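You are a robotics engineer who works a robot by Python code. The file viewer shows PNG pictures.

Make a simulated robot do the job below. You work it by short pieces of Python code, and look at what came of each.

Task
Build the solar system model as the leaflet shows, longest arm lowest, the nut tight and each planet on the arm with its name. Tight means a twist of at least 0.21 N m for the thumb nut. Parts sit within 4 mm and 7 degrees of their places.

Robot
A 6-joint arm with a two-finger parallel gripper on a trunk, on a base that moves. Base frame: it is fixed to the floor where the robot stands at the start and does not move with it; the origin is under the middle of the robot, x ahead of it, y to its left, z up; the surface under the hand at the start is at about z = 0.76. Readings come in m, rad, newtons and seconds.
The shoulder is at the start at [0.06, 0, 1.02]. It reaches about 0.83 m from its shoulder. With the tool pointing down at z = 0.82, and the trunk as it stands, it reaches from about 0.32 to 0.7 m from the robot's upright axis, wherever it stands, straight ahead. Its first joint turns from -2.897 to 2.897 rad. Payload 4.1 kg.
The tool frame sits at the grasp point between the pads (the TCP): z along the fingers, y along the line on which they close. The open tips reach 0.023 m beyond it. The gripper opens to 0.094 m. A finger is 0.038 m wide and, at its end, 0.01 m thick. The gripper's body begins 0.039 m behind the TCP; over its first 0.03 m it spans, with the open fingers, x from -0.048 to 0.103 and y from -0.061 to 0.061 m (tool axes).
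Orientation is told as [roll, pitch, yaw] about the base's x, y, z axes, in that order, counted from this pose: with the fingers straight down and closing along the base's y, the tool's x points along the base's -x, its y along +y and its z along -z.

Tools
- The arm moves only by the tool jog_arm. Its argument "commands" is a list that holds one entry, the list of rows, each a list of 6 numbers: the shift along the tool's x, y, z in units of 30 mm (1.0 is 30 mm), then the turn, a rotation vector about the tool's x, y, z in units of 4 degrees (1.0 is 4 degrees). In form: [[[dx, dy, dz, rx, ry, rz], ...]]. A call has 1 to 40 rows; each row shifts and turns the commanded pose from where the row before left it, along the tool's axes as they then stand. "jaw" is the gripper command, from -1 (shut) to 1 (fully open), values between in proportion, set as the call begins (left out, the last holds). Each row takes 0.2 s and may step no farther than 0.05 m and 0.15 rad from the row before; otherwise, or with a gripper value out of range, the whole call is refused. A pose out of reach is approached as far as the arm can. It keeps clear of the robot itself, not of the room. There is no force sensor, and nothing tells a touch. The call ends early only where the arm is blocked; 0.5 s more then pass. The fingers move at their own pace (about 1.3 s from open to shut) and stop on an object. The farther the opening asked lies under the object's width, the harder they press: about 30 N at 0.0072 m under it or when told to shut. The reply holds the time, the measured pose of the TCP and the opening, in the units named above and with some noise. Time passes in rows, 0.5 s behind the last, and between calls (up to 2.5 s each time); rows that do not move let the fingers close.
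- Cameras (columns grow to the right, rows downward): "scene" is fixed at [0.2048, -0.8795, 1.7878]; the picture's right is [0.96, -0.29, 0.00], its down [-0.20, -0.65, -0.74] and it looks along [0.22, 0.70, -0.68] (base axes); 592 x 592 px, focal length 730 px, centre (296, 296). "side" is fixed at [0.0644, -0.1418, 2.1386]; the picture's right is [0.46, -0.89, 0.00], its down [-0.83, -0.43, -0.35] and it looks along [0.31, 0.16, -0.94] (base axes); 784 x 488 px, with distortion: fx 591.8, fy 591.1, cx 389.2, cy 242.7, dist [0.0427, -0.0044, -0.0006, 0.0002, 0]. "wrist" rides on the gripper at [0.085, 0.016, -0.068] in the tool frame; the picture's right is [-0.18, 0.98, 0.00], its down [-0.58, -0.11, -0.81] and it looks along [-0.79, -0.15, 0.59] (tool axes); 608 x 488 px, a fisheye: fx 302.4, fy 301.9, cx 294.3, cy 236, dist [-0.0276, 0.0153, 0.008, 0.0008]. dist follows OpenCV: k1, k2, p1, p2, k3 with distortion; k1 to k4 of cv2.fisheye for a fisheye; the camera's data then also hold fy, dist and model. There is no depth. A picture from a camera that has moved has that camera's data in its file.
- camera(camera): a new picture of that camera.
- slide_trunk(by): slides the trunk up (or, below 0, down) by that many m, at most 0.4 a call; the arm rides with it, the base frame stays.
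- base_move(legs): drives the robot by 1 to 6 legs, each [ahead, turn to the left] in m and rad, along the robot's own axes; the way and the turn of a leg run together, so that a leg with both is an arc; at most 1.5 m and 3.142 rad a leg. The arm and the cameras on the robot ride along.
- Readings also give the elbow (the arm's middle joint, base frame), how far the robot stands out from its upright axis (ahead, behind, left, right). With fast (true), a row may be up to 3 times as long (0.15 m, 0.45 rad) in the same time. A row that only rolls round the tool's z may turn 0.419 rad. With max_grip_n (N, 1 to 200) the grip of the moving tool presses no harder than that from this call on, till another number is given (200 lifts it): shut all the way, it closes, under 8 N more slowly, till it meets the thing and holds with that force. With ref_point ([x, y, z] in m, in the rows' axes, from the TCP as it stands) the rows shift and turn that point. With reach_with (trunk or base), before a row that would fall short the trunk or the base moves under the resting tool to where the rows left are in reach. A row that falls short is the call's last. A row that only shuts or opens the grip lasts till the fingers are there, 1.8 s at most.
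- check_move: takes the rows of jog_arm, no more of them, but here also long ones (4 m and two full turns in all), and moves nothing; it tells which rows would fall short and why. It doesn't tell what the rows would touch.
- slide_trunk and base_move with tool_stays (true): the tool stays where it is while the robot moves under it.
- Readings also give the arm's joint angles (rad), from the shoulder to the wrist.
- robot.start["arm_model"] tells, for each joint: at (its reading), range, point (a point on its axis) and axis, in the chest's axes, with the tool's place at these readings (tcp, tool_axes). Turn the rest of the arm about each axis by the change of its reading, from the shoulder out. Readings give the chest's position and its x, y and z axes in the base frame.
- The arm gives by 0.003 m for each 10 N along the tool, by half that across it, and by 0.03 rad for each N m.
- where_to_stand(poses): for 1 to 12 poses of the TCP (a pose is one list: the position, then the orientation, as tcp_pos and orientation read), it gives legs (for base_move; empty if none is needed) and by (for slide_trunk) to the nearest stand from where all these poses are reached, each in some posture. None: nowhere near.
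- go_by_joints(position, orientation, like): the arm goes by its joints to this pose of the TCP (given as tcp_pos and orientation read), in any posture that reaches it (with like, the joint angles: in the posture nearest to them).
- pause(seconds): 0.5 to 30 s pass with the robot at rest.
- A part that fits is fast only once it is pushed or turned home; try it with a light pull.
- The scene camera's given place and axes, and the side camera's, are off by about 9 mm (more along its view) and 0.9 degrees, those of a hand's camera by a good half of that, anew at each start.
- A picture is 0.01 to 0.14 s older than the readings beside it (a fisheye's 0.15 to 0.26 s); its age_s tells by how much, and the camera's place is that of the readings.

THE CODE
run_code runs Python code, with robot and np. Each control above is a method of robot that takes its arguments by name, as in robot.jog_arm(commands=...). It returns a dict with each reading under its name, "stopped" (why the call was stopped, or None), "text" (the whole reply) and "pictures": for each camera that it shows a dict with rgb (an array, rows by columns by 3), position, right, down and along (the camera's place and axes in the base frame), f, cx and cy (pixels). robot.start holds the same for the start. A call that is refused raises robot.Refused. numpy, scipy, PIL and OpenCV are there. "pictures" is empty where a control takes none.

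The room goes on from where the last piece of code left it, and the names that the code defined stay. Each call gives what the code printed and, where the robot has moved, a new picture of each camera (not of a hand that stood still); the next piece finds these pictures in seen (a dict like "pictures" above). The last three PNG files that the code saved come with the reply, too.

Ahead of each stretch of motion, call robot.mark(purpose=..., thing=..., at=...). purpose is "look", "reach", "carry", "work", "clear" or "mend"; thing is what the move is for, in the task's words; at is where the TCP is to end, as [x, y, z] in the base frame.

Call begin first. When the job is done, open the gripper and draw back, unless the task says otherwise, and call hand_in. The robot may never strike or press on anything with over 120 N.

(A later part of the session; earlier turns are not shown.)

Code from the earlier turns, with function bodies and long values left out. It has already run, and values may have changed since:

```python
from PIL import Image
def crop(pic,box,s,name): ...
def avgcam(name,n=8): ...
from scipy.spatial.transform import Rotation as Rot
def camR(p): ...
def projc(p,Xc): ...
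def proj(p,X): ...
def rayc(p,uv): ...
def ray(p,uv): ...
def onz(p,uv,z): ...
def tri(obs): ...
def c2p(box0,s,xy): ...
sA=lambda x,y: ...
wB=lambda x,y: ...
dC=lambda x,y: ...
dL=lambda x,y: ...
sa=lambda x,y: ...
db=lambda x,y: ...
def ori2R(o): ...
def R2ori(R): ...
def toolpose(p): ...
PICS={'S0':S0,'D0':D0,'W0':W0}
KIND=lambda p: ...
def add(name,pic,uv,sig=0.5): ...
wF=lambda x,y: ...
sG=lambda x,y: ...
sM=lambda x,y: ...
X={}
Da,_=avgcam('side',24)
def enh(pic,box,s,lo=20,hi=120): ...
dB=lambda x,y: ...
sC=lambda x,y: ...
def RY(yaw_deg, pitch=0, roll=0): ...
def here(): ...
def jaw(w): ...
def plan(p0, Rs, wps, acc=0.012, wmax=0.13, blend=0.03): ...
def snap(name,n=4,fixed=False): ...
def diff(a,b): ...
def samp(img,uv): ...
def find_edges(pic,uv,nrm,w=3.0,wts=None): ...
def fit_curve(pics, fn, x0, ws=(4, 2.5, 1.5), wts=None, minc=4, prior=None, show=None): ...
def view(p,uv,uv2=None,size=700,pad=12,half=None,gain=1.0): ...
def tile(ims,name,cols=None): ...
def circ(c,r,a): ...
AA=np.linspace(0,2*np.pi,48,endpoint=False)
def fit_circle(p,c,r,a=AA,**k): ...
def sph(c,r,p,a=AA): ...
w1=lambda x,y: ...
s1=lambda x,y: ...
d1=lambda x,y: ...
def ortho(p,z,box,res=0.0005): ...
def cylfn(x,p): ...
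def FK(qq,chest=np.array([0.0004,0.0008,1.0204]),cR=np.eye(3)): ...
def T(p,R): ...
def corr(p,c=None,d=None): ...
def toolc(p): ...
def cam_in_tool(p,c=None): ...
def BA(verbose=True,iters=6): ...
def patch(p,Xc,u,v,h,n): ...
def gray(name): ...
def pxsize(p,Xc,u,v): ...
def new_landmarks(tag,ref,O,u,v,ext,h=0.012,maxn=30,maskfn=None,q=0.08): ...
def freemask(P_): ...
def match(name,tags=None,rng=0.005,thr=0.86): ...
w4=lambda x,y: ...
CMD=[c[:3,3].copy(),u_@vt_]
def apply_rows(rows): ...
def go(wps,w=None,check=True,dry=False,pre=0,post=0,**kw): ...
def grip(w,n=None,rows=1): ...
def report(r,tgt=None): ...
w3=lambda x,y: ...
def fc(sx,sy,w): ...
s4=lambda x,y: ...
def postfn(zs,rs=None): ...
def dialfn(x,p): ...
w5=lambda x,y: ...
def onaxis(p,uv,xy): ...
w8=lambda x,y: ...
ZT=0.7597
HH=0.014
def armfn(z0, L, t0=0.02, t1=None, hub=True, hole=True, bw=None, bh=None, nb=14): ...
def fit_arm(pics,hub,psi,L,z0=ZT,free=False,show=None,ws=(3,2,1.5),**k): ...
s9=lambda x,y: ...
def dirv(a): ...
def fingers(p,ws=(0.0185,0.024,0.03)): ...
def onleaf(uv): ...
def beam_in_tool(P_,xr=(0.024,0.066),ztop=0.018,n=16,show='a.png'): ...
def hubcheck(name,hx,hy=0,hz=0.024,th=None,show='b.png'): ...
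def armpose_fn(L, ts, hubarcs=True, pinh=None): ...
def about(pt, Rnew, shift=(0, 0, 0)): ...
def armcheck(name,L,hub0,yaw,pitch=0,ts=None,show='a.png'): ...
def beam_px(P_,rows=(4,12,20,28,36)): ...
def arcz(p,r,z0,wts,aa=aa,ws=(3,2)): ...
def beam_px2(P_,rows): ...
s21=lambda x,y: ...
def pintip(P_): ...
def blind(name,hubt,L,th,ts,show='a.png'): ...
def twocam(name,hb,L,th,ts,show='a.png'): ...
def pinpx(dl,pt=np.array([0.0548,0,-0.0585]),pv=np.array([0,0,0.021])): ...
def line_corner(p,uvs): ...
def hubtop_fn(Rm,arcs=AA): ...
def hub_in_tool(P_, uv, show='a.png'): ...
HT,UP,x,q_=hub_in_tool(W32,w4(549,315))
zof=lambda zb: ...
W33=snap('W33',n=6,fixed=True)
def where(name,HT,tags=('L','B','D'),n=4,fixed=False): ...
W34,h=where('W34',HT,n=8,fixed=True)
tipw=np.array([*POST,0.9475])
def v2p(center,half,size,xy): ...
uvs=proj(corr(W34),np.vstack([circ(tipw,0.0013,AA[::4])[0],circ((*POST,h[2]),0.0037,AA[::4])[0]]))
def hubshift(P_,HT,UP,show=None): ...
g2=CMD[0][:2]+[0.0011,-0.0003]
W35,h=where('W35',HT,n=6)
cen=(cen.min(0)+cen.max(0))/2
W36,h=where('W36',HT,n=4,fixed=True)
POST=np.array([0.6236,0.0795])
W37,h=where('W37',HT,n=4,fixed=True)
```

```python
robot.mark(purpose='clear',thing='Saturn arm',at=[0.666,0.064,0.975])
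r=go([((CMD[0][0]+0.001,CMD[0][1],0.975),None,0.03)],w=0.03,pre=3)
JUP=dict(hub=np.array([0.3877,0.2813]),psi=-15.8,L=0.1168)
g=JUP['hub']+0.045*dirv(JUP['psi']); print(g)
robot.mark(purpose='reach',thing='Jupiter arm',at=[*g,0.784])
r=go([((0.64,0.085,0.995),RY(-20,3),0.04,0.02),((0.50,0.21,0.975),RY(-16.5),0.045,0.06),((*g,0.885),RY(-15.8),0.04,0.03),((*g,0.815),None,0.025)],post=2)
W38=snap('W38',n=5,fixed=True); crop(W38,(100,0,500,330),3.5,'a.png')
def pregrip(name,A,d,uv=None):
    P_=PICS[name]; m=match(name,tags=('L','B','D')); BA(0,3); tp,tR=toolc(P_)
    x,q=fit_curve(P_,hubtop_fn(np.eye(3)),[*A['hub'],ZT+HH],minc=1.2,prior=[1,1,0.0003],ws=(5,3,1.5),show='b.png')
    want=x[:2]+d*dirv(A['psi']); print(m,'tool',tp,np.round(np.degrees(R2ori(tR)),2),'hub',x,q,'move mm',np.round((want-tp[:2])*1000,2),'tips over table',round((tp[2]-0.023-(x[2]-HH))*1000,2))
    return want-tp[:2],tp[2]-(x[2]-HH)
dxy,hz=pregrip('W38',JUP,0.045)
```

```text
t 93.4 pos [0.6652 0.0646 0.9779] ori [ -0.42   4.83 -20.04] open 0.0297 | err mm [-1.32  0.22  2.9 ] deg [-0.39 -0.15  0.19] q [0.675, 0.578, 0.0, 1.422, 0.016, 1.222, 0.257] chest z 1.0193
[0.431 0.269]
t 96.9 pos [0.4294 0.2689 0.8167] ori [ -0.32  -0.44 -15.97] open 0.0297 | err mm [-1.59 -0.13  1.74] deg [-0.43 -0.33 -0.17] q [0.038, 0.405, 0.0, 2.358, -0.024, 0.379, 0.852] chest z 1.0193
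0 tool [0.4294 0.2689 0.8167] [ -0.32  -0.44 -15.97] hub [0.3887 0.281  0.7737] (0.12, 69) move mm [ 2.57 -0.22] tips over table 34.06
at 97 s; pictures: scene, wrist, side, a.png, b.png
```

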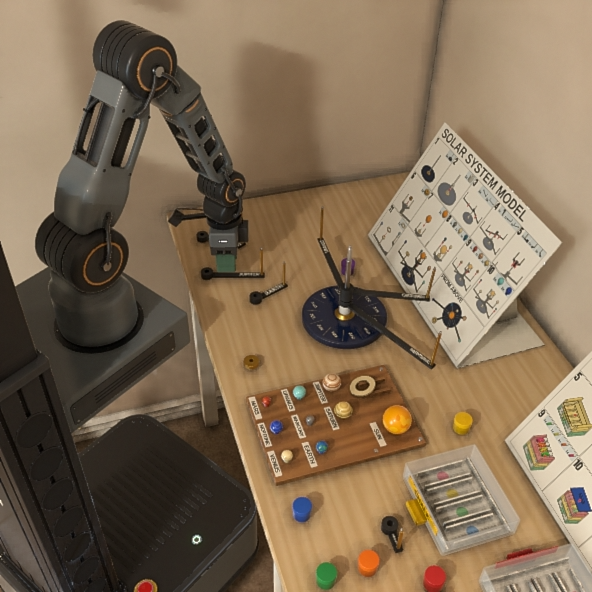

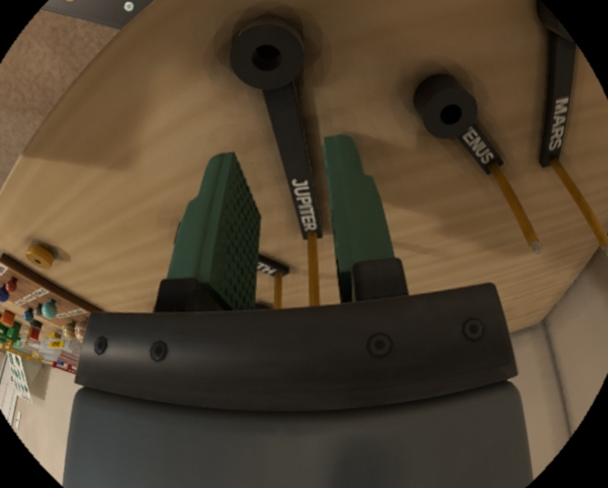

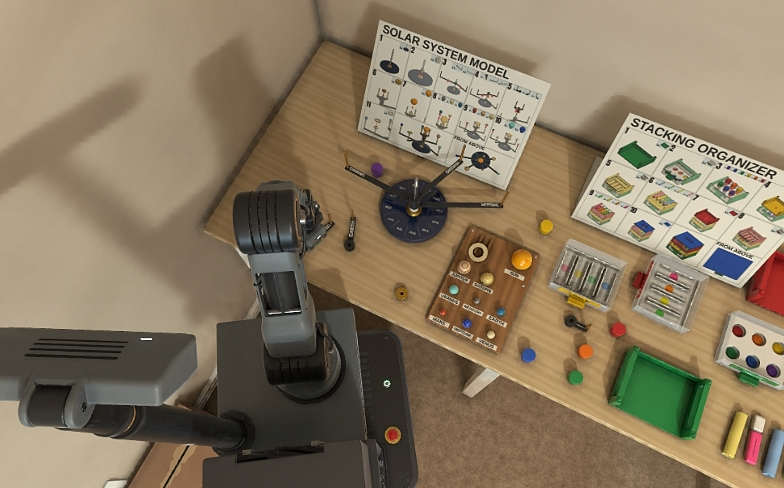

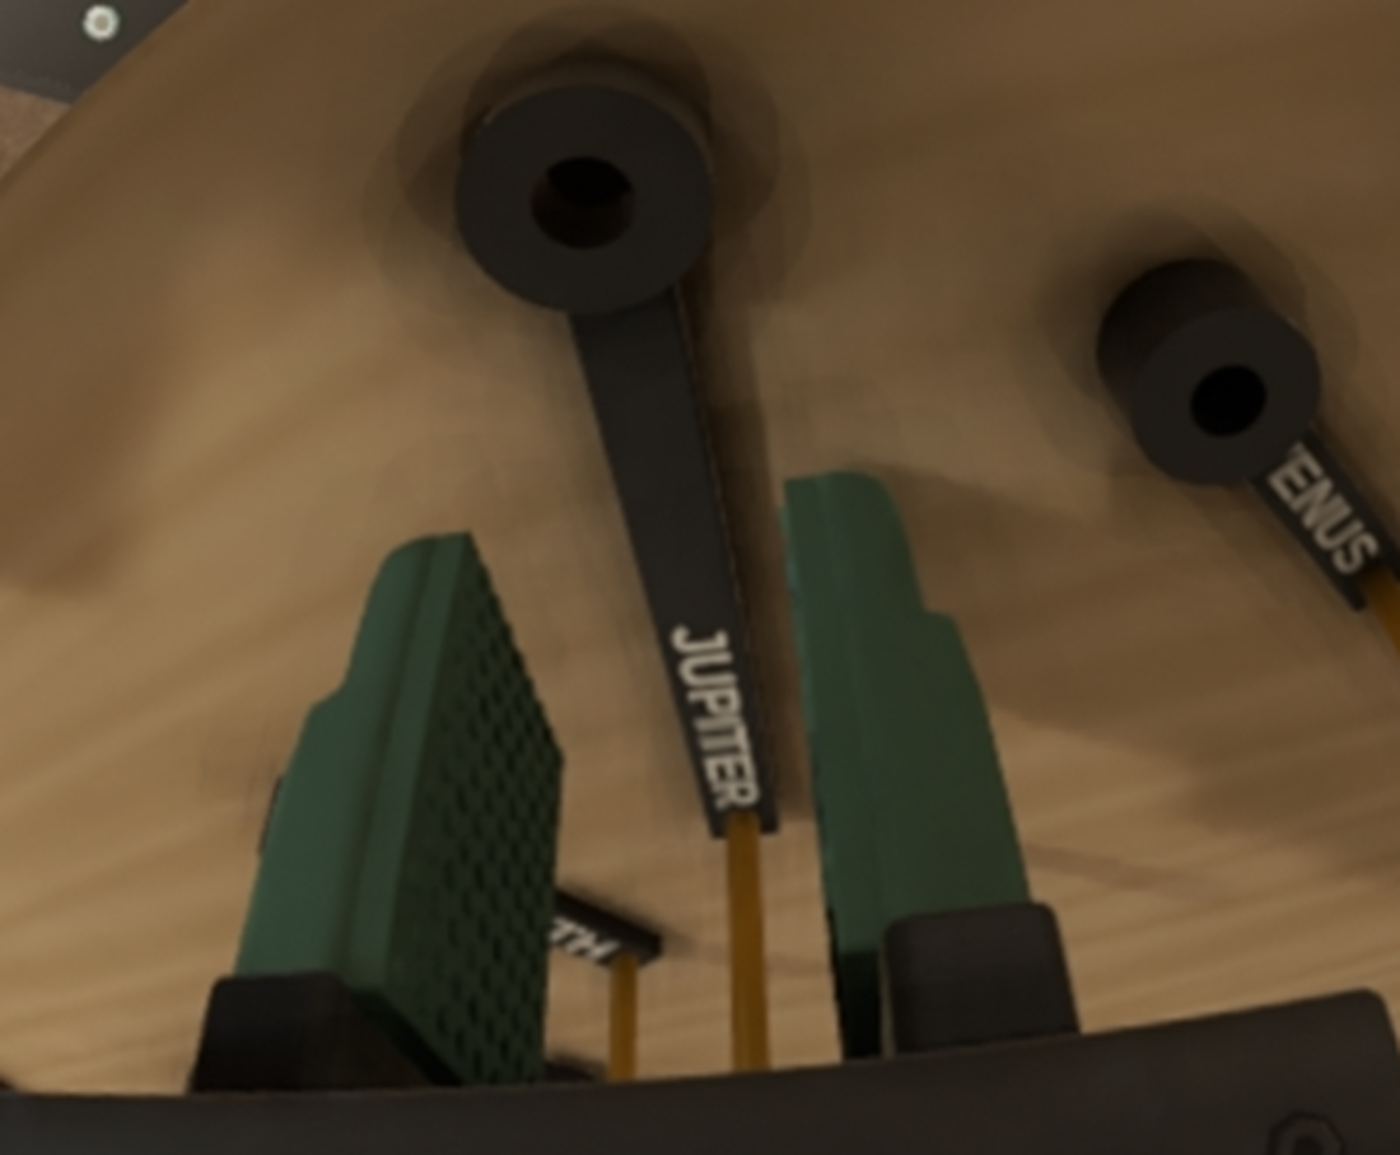

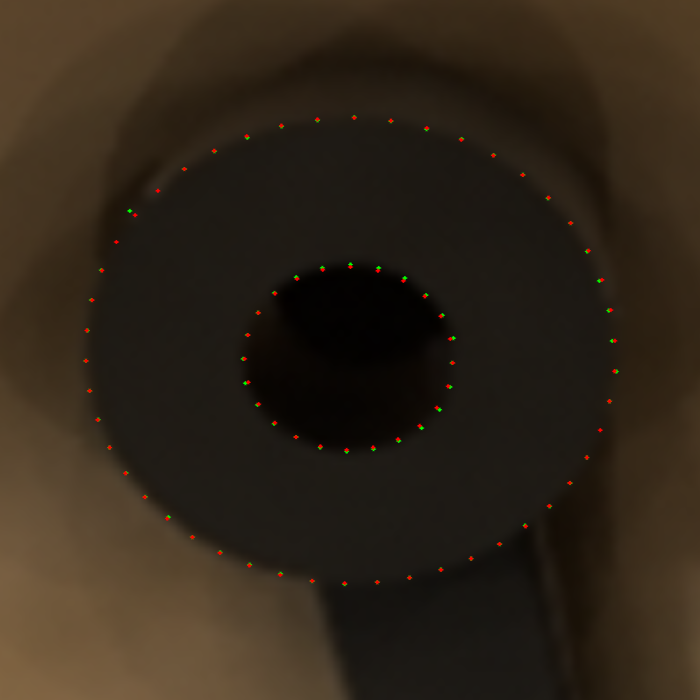

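```python
import inspect
print(CMD, dxy, hz)
print({k:np.round(v,4) for k,v in X.items()})
print(list(PICS.keys())[-9:])
from PIL import Image
Image.fromarray(PICS['W38']['rgb']).resize((1216,976),Image.LANCZOS).save('a.png')
Image.fromarray(PICS['S38']['rgb']).resize((1184,1184),Image.LANCZOS).save('b.png')
```

```text
[array([0.431, 0.269, 0.815]), array([[-0.9622,  0.2723, -0.    ],
       [ 0.2723,  0.9622,  0.    ],
       [ 0.    , -0.    , -1.    ]])] [ 0.0026 -0.0002] 0.057056687543270646
{'sun': array([ 0.612 , -0.211 ,  0.7998]), 'saturn': array([ 0.536 , -0.1572,  0.7873]), 'uranus': array([ 0.4754, -0.098 ,  0.7869]), 'mercury': array([ 0.476 , -0.158 ,  0.7812]), 'earth': array([ 0.4769, -0.2178,  0.7848]), 'venus': array([ 0.4171, -0.2188,  0.7843]), 'neptune': array([ 0.4161, -0.1588,  0.7864]), 'mars': array([ 0.4151, -0.099 ,  0.7826]), 'screw1': array([ 0.6449, -0.2404,  0.7717]), 'screw2': array([ 0.5634, -0.2413,  0.7718]), 'posttop': array([0.544 , 0.0525, 0.9444]), 'spacer': array([0.3942, 0.1165, 0.7793]), 'earthhub': array([0.4681, 0.1792, 0.7732]), 'juphub': array([0.387 , 0.2806, 0.7732]), 'venhub': array([0.437 , 0.3393, 0.7732]), 'marshub': array([0.4039, 0.4069, 0.7732]), 'purple': array([0.6782, 0.2116, 0.7848]), 'leaf0': array([0.9143, 0.3205, 1.0253]), 'leaf1': array([ 0.9314, -0.0987,  1.0243]), 'leaf2': array([ 0.7819, -0.1049,  0.7628]), 'leaf3': array([0.7648, 0.3153, 0.7647]), 'merchub': array([ 0.5355, -0.3718,  0.7728]), 'mercpin': array([ 0.5346, -0.408 ,  0.8175]), 'urpin': array([0.668 , 0.3522, 0.8475]), 'urpinb': array([0.6682, 0.3523, 0.7638]), 'satpin': array([0.7172, 0.4892, 0.8419]), 'satpinb': array([0.7174, 0.4895, 0.7674]), 'juppin': array([0.4995, 0.2491, 0.837 ]), 'juppinb': array([0.4998, 0.2493, 0.7653]), 'earpin':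 array([0.5353, 0.2055, 0.827 ]), 'venpin': array([0.4845, 0.3642, 0.821 ]), 'screw3': array([ 0.6393, -0.0752,  0.773 ]), 'jupiter': array([ 0.535 , -0.0971,  0.7933]), 'ring': array([ 0.5898, -0.1105,  0.7804]), 'postb': array([0.5441, 0.0524, 0.779 ]), 'post2top': array([0.6238, 0.0791, 0.9469]), 'post2sh': array([0.6237, 0.0794, 0.9116]), 'post2b': array([0.6238, 0.0792, 0.7803]), 'nut': array([0.4148, 0.009 , 0.7743]), 'sathub': array([0.5627, 0.4872, 0.7732]), 'neppin': array([0.637 , 0.4529, 0.8511]), 'neppinb': array([0.6373, 0.4529, 0.7651]), 'earpinb': array([0.5356, 0.2058, 0.7662]), '_LW4_0': array([0.9141, 0.1678, 1.0157]), '_LW4_1': array([0.911 , 0.1984, 1.0123]), '_LW4_2': array([0.7939, 0.1351, 0.8051]), '_LW4_3': array([0.7828, 0.1684, 0.7879]), '_LW4_4': array([0.784 , 0.11  , 0.7862]), '_LW4_5': array([0.9062, 0.1497, 1.001 ]), '_LW4_6': array([0.8389, 0.0186, 0.8752]), '_LW4_7': array([0.7999, 0.1065, 0.8137]), '_LW4_8': array([0.8052, 0.1383, 0.8249]), '_LW4_9': array([0.8584, 0.1242, 0.9158]), '_LW4_10': array([0.7915, 0.1994, 0.8052]), '_LW4_11': array([0.7934, 0.1767, 0.8069]), '_LW4_12': array([0.8566, 0.2275, 0.9195]), '_LW4_13': array([0.8195, 0.031 , 0.8426]), '_LW4_14': array([0.8376, 0.1901, 0.8843]), '_LW4_15': array([0.8557, 0.148 , 0.9134]), '_LW4_16': array([0.8409, 0.1137, 0.8848]), '_LW4_17': array([0.8199, 0.1975, 0.8542]), '_LW4_18': array([0.8245, 0.1133, 0.8566]), '_LW4_19': array([0.8325, 0.0431, 0.8659]), '_LW4_20': array([0.8847, 0.145 , 0.9632]), '_LW4_21': array([0.8335, 0.2696, 0.8815]), '_LW4_22': array([0.8188, 0.0636, 0.8437]), '_LW4_23': array([0.7953, 0.0421, 0.8018]), '_LW4_24': array([0.7758, 0.2954, 0.7836]), '_LW4_25': array([0.7768, 0.2675, 0.7837]), '_LW4_26': array([0.8587, 0.1005, 0.9148]), '_LW4_27': array([0.8985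, 0.1732, 0.989 ]), '_LW4_28': array([0.881 , 0.1885, 0.9599]), '_LW4_29': array([0.8065, 0.3009, 0.8393]), '_LW0_0': array([0.8002, 0.0085, 0.8084]), '_LW0_1': array([ 0.8008, -0.0422,  0.8055]), '_LW0_2': array([0.8386, 0.0277, 0.8756]), '_LW0_3': array([ 0.8427, -0.0536,  0.877 ]), '_LW0_4': array([ 0.8375, -0.0817,  0.8665]), '_LW0_5': array([0.7951, 0.0421, 0.8015]), '_LW0_6': array([0.8321, 0.0025, 0.8625]), '_LW0_7': array([0.8984, 0.3051, 0.9983]), '_LW0_8': array([ 0.8134, -0.0201,  0.8289]), '_LW0_9': array([0.8198, 0.0239, 0.8426]), '_LW0_10': array([ 0.8396, -0.0269,  0.8736]), '_LW0_11': array([0.7845, 0.0079, 0.7807]), '_BW0_0': array([ 0.4596, -0.1967,  0.7718]), '_BW0_1': array([ 0.4596, -0.2385,  0.7719]), '_BW0_2': array([ 0.4531, -0.1359,  0.7718]), '_BW0_3': array([ 0.399 , -0.2399,  0.7717]), '_BW0_4': array([ 0.4585, -0.18  ,  0.7717]), '_BW0_5': array([ 0.5176, -0.0753,  0.7715]), '_BW0_6': array([ 0.452 , -0.1191,  0.7719]), '_BW0_7': array([ 0.513 , -0.1785,  0.772 ]), '_BW0_8': array([ 0.5822, -0.233 ,  0.7723]), '_BW0_9': array([ 0.5116, -0.1187,  0.772 ]), '_BW0_10': array([ 0.5768, -0.1888,  0.7719]), '_BW0_11': array([ 0.458 , -0.0755,  0.7716]), '_BW0_12': array([ 0.562 , -0.2405,  0.7722]), '_BW0_13': array([ 0.5189, -0.1356,  0.7717]), '_DW4_0': array([0.6879, 0.0656, 0.7763]), '_DW4_1': array([0.6479, 0.0268, 0.776 ]), '_DW4_2': array([0.5639, 0.0602, 0.7765]), '_DW4_3': array([0.5837, 0.0355, 0.7762]), '_DW4_4': array([0.6152, 0.0218, 0.776 ]), '_DW4_5': array([0.6819, 0.1107, 0.7761]), '_DW4_6': array([0.6334, 0.1381, 0.7763]), '_DW4_7': array([0.662 , 0.1374, 0.7763]), '_DW4_8': array([0.6758, 0.0488, 0.775 ]), 'urhub': array([0.8605, 0.3545, 0.7732]), 'marspin': array([0.4943, 0.409 , 0.8329]), 'marspinb': array([0.4943, 0.409 , 0.7668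]), '_UW22_0': array([0.7146, 0.3544, 0.7655]), '_UW22_1': array([0.69  , 0.489 , 0.7658]), '_UW22_2': array([0.7046, 0.3524, 0.7656]), '_UW22_3': array([0.698 , 0.491 , 0.7658])}
['W36', 'S36', 'D36', 'W37', 'S37', 'D37', 'W38', 'S38', 'D38']
at 97 s; pictures: a.png, b.png
```

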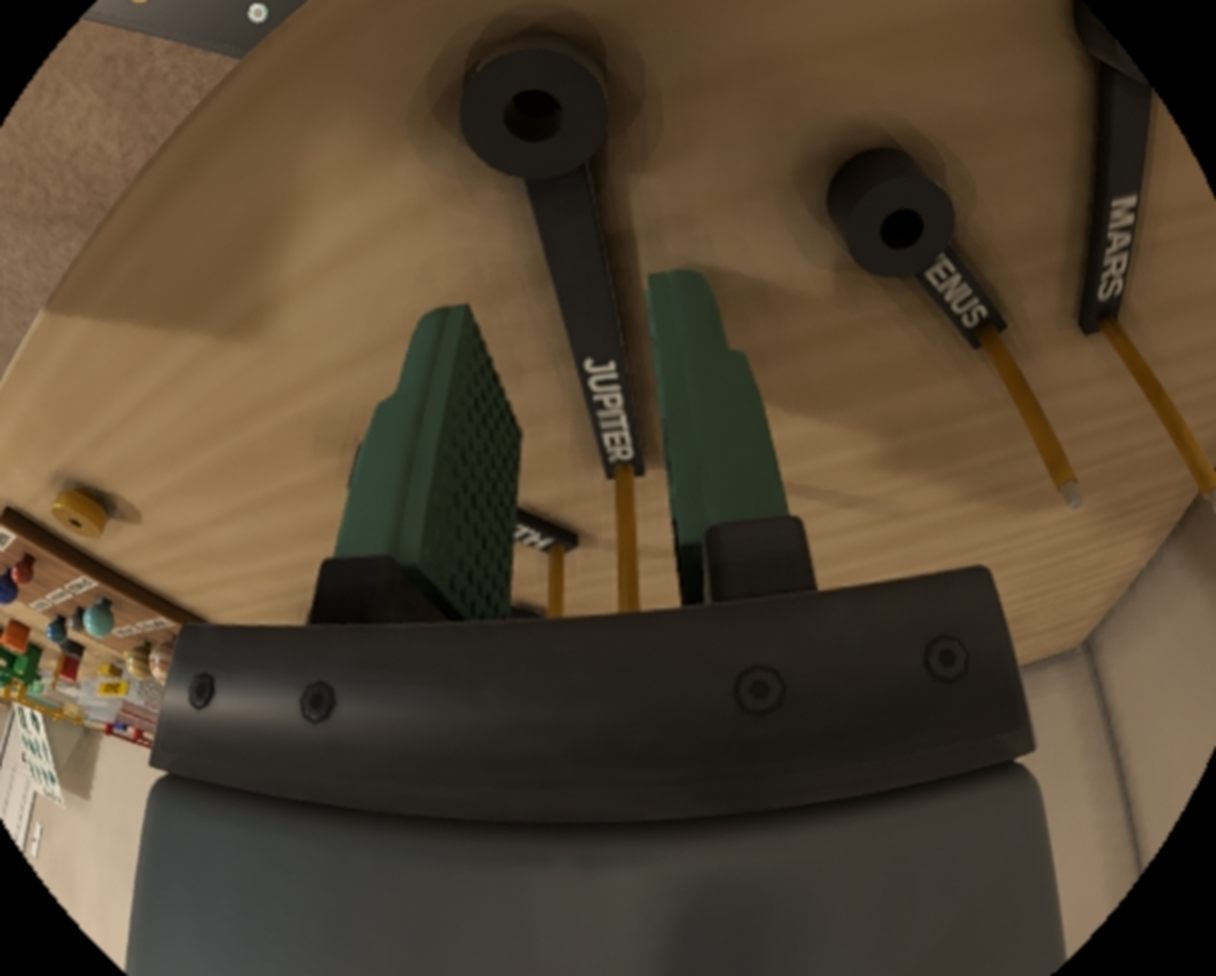

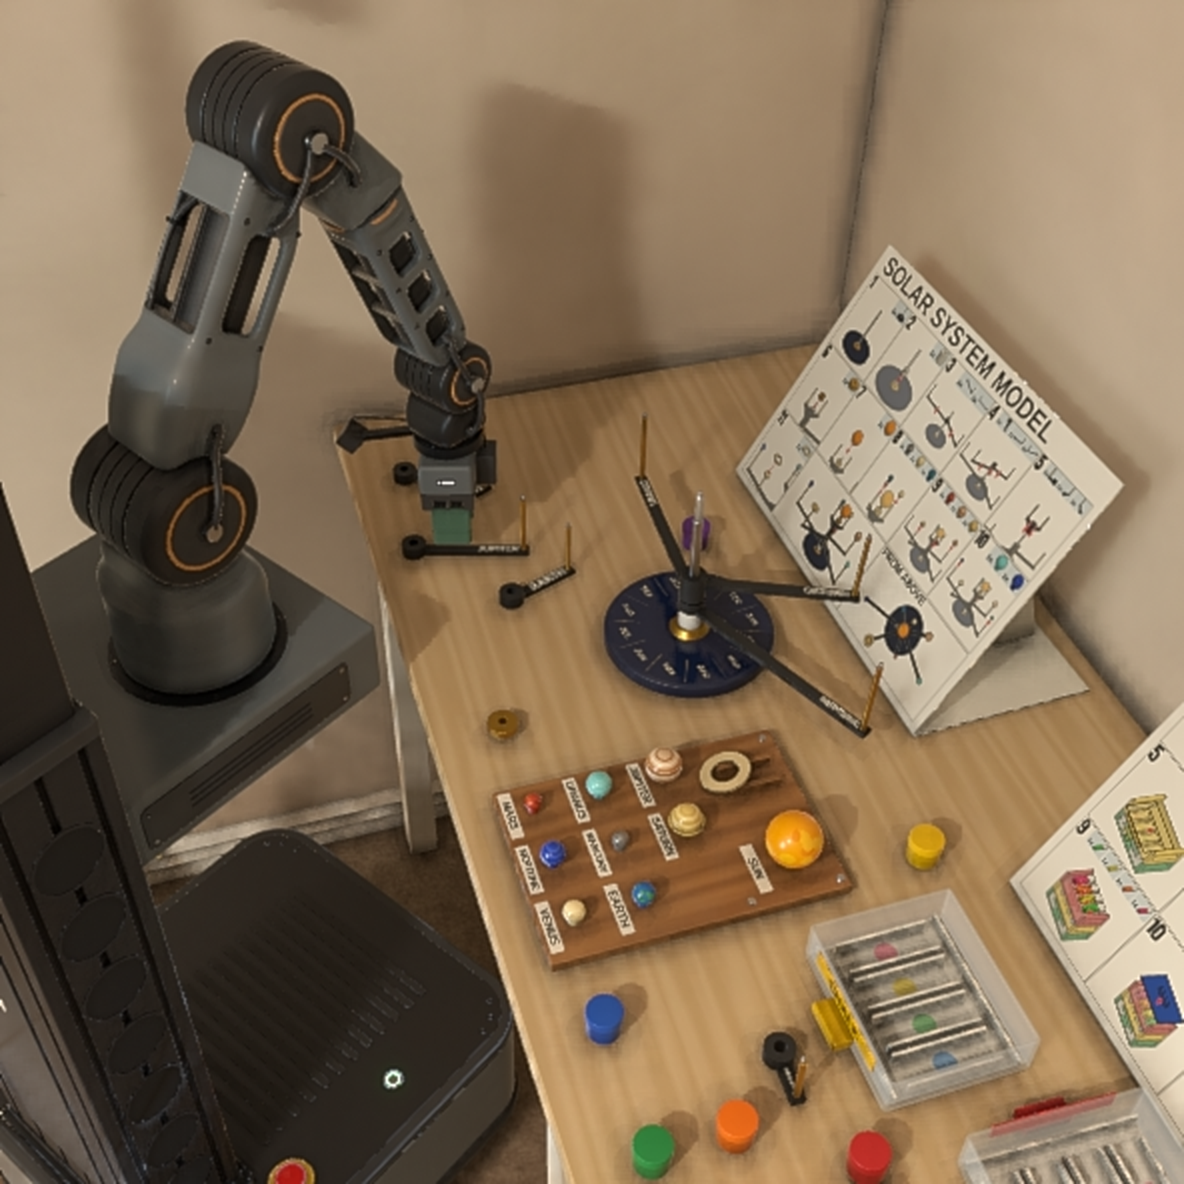

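```python
p=CMD[0].copy(); p[:2]+=dxy
robot.mark(purpose='reach',thing="Jupiter's arm",at=[float(p[0]),float(p[1]),0.784])
r=go([(np.array([p[0],p[1],0.7825]),None,0.012)],post=1)
print(r['tcp_pos'],r['opening'] if 'opening' in r else r.keys())
r=grip(0.0,rows=2)
snap('W39',4,fixed=True)
Image.fromarray(PICS['W39']['rgb']).resize((1216,976),Image.LANCZOS).save('a.png')
```

```text
t 98.2 pos [0.4326 0.269  0.7828] ori [ -0.27  -0.36 -15.93] open 0.0297 | err mm [-1.01  0.14  0.31] deg [-0.35 -0.27 -0.13] q [0.047, 0.52, 0.0, 2.334, -0.03, 0.288, 0.848] chest z 1.0194
[0.4332, 0.2669, 0.7829] 0.0297
t 99.3 pos [0.4326 0.2691 0.7828] ori [ -0.25  -0.35 -15.93] open 0.0120 | err mm [-1.01  0.26  0.29] deg [-0.34 -0.26 -0.13] q [0.047, 0.52, 0.0, 2.334, -0.03, 0.288, 0.848] chest z 1.0193
at 99 s; pictures: scene, wrist, side, a.png
```

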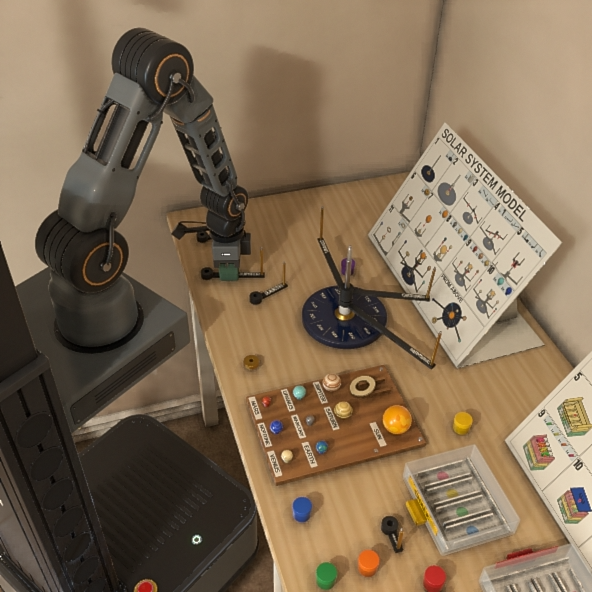

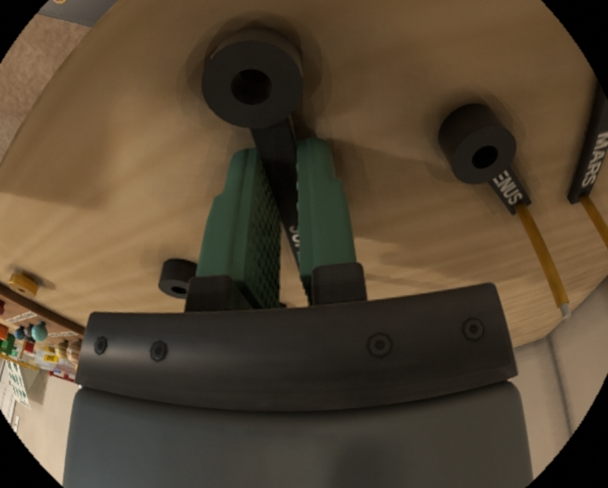

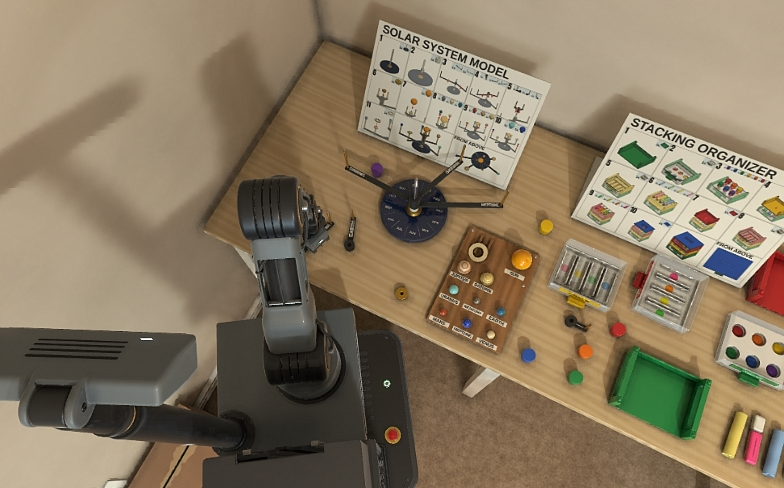

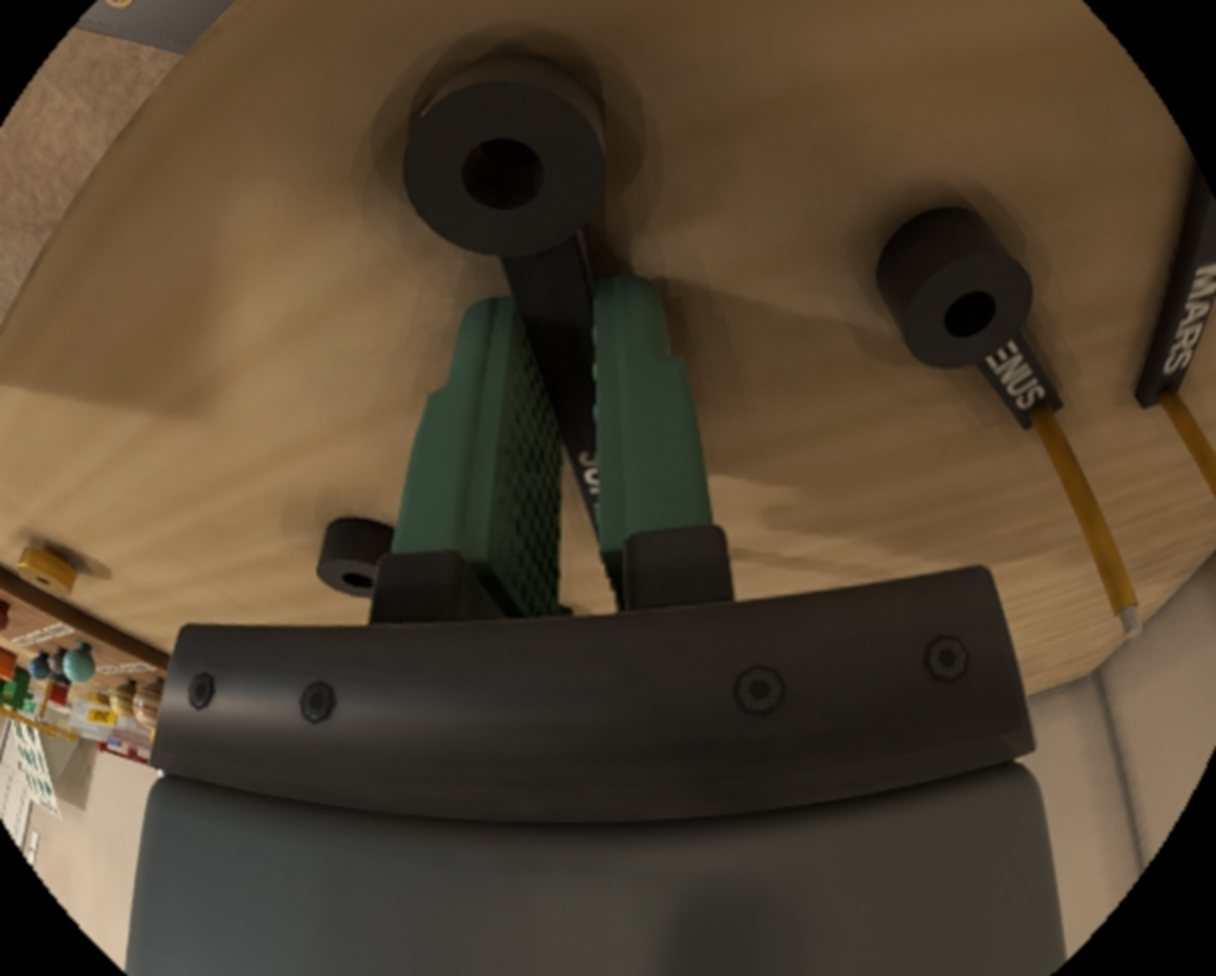

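```python
P_=PICS['W39']
HT,UP,x_,q_=hub_in_tool(P_,(251.5,86.5))
print(HT,UP,x_,q_)
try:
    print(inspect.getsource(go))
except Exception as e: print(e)
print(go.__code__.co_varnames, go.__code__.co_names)
```

```text
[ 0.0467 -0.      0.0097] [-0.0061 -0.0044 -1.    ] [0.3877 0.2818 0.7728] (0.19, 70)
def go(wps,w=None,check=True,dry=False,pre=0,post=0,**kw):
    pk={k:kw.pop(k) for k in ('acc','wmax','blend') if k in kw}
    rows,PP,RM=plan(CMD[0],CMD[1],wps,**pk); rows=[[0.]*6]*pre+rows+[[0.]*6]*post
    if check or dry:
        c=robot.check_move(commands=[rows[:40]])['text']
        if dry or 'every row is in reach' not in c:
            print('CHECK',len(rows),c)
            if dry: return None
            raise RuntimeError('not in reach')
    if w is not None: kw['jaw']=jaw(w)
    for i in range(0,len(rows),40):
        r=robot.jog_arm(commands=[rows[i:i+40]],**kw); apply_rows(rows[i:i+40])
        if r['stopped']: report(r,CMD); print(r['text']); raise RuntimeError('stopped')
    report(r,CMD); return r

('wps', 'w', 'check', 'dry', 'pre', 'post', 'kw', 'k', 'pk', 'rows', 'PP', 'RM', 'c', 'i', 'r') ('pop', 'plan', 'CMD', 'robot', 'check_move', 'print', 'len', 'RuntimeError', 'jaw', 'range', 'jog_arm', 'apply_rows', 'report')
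at 99 s; pictures: a.png
```

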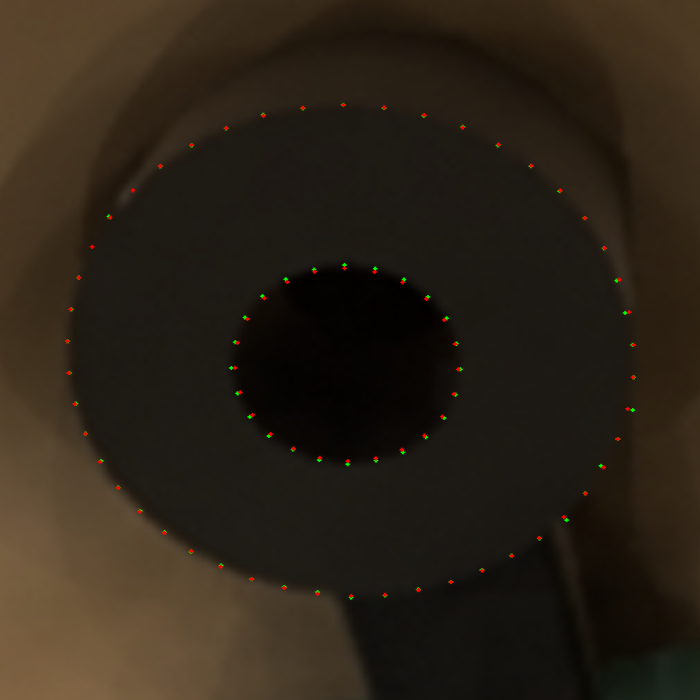

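```python
def levelR(yaw,UP):
    R=RY(yaw); u=R@UP
    return Rot.align_vectors([[0,0,1.]],[u])[0].as_matrix()@R
Rp=levelR(137.8,UP); o=Rp@HT; g=POST-o[:2]; zof=lambda zb: zb+HH-o[2]
print(g,zof(0.953))
robot.mark(purpose='carry',thing="Jupiter's arm",at=[float(g[0]),float(g[1]),float(zof(0.844))])
p=CMD[0].copy()
wps=[(np.array([p[0],p[1],0.85]),None,0.03,0.03),(np.array([0.49,0.21,0.99]),RY(50),0.045,0.06),(np.array([g[0],g[1],zof(0.968)]),Rp,0.04,0.012),(np.array([g[0],g[1],zof(0.953)]),Rp,0.01)]
r=go(wps,post=2)
P_,h=where('W40',HT,fixed=True)
print(hubshift(P_,HT,UP,show='b.png'))
Image.fromarray(P_['rgb']).resize((1216,976),Image.LANCZOS).save('a.png')
```

```text
[0.589  0.1108] 0.9769779253919006
t 105.2 pos [0.5901 0.1102 0.978 ] ori [ -0.23   0.   137.99] open 0.0120 | err mm [ 1.15 -0.59  0.98] deg [-0.25 -0.24  0.18] q [0.579, 0.298, 0.0, 1.847, 0.003, 0.993, -2.402] chest z 1.0193
2 tool [0.59   0.11   0.9782] [ -0.27   0.01 138.01] pt [0.6247 0.0788 0.9685] off post mm [ 1.13 -0.65]
(array([-0.15,  0.01,  0.25]), (0.12, 46))
at 105 s; pictures: scene, wrist, side, b.png, a.png
```

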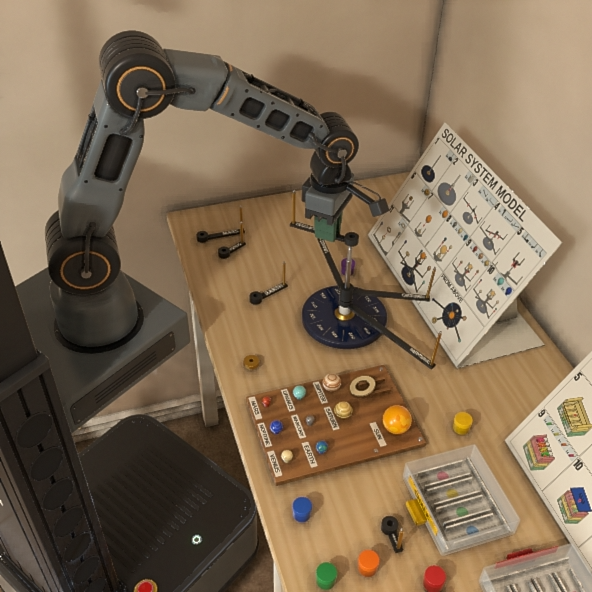

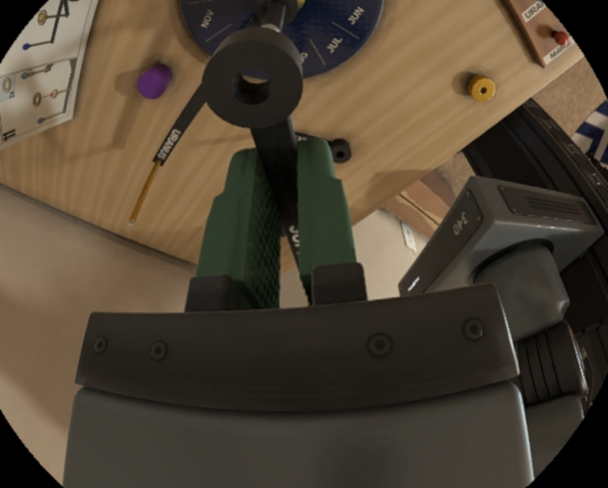

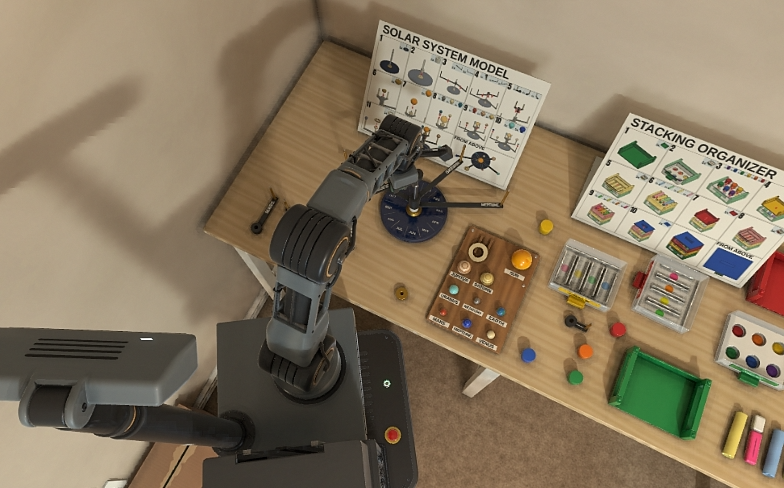

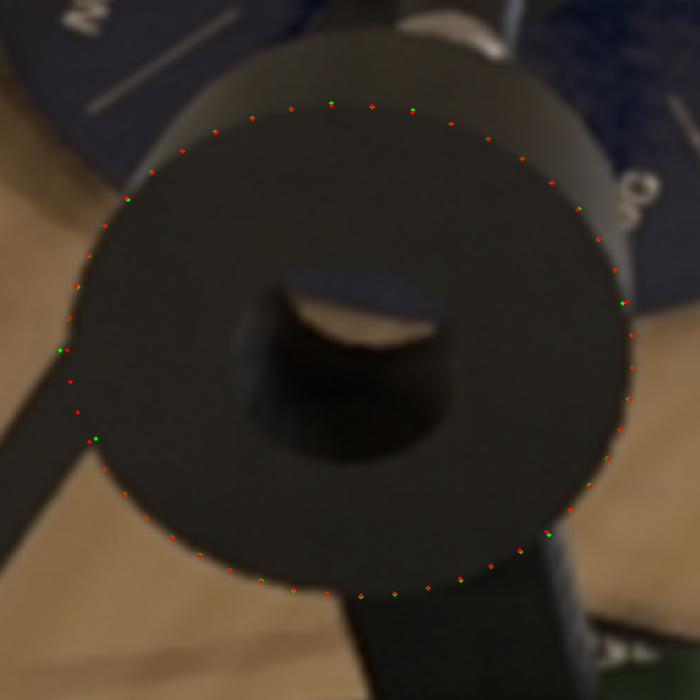

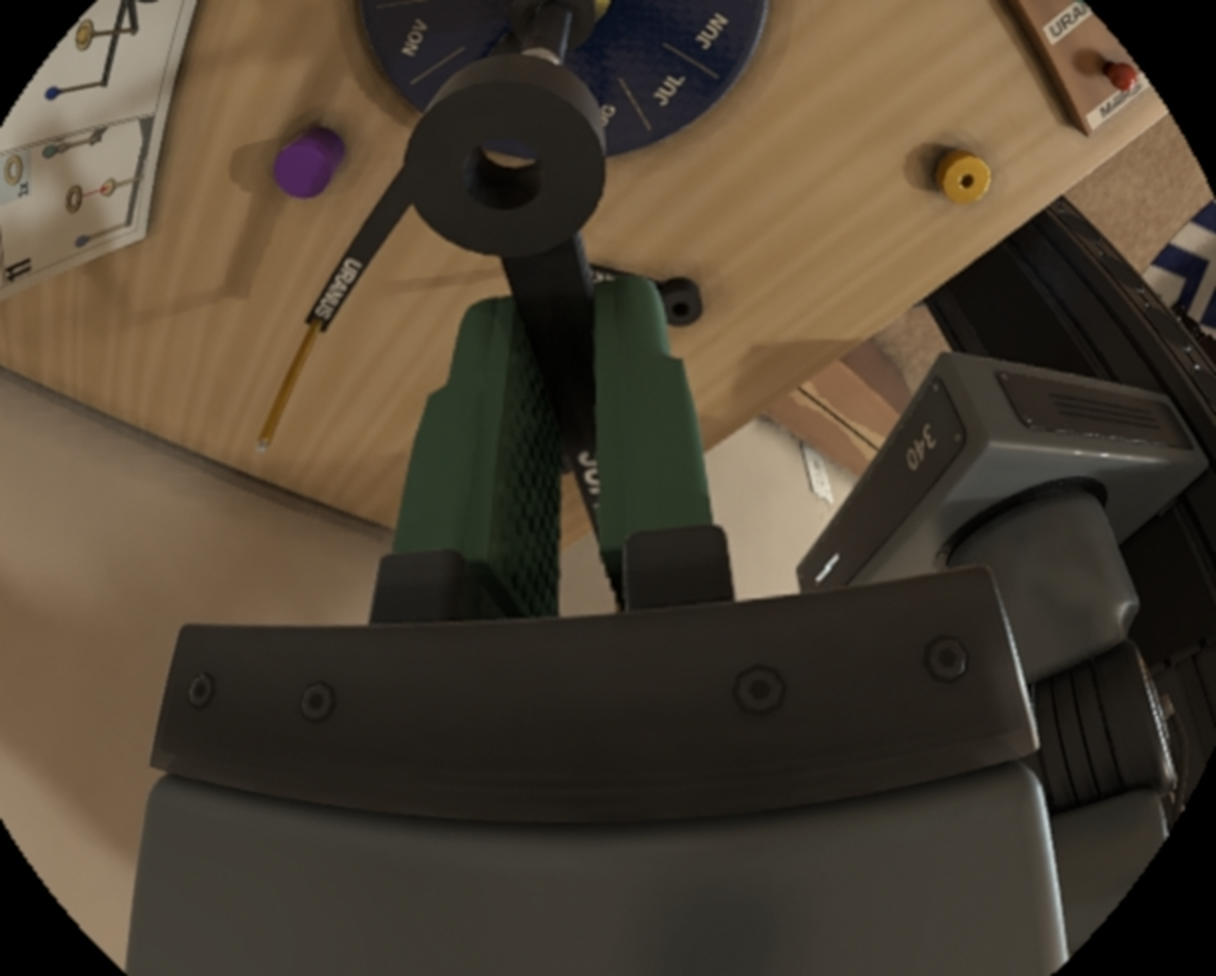

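```python
g=g-(h[:2]-POST)*0.9
dz=h[2]-HH-0.953
r=go([(np.array([g[0],g[1],zof(0.948)-dz]),Rp,0.004,0.002),(np.array([g[0],g[1],zof(0.920)-dz]),Rp,0.008)],post=2)
P_,h=where('W41',HT,fixed=True)
print(hubshift(P_,HT,UP))
crop(P_,(150,0,370,200),4,'a.png')
```

```text
t 106.9 pos [0.5885 0.1113 0.9449] ori [ -0.21   0.06 137.91] open 0.0120 | err mm [ 0.49 -0.08  2.36] deg [-0.31 -0.27  0.11] q [0.576, 0.347, 0.0, 1.892, 0.003, 0.901, -2.398] chest z 1.0193
4 tool [0.5885 0.1112 0.9447] [ -0.21   0.05 137.96] pt [0.6232 0.08   0.9351] off post mm [-0.38  0.52]
(array([-0.12,  0.01,  0.2 ]), (0.15, 48))
at 107 s; pictures: scene, wrist, side, a.png
```

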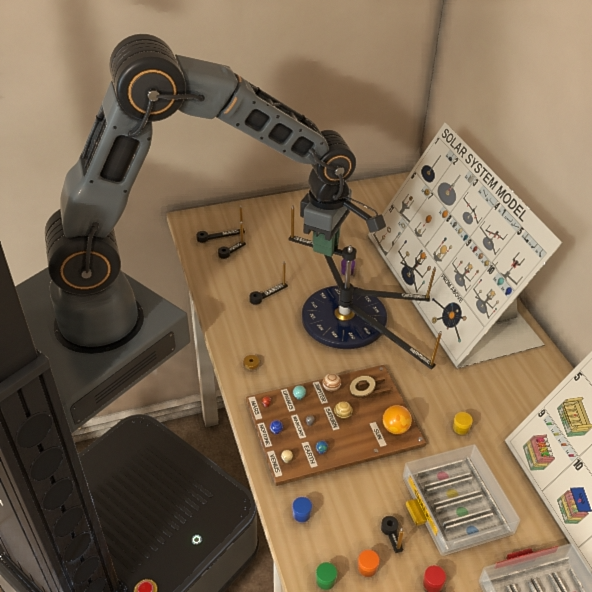

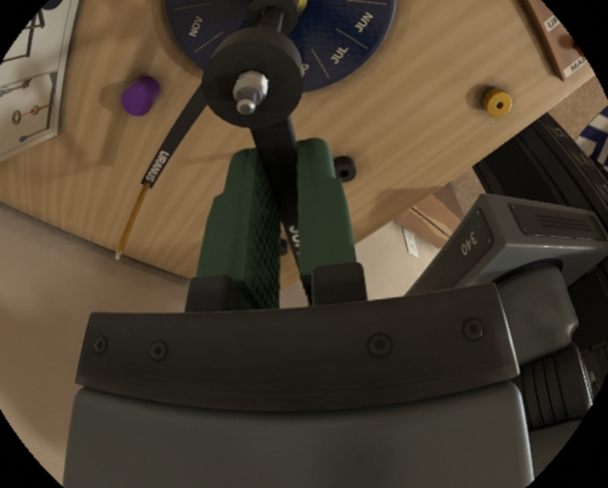

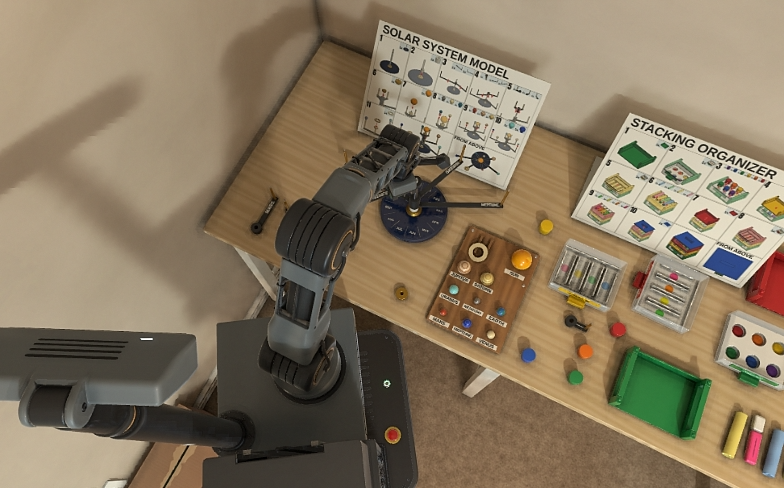

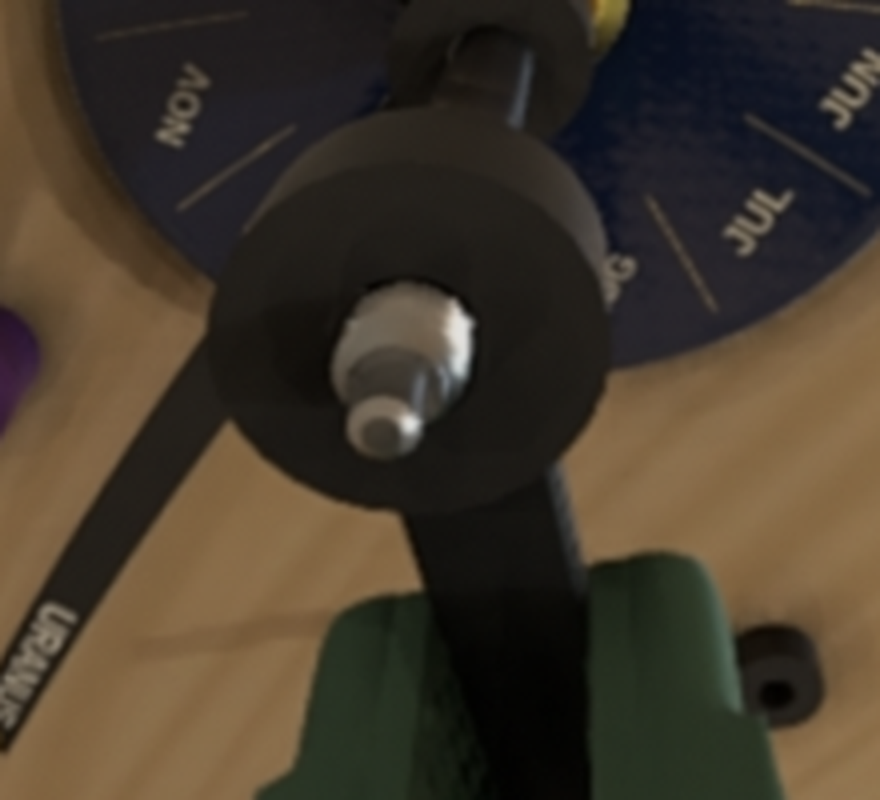

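```python
g=g-(h[:2]-POST)*0.9
dz=h[2]-HH-0.920+dz
print(dz)
r=go([(np.array([g[0],g[1],zof(0.917)-dz]),Rp,0.003,0.001),(np.array([g[0],g[1],zof(0.900)-dz]),Rp,0.004)],post=1)
P_,h=where('W42',HT,fixed=False)
print(hubshift(P_,HT,UP))
crop(P_,(150,0,370,200),4,'a.png')
```

```text
0.002556712572264086
t 108.5 pos [0.589  0.1104 0.9234] ori [ -0.29   0.14 137.99] open 0.0120 | err mm [ 0.7  -0.47  1.95] deg [-0.3  -0.39  0.18] q [0.578, 0.386, 0.0, 1.908, 0.005, 0.846, -2.4] chest z 1.0193
4 tool [0.5887 0.1105 0.9239] [ -0.33   0.11 137.97] pt [0.6235 0.0793 0.9143] off post mm [-0.12 -0.23]
(array([-0.15,  0.03,  0.16]), (0.15, 43))
at 109 s; pictures: scene, wrist, side, a.png
```

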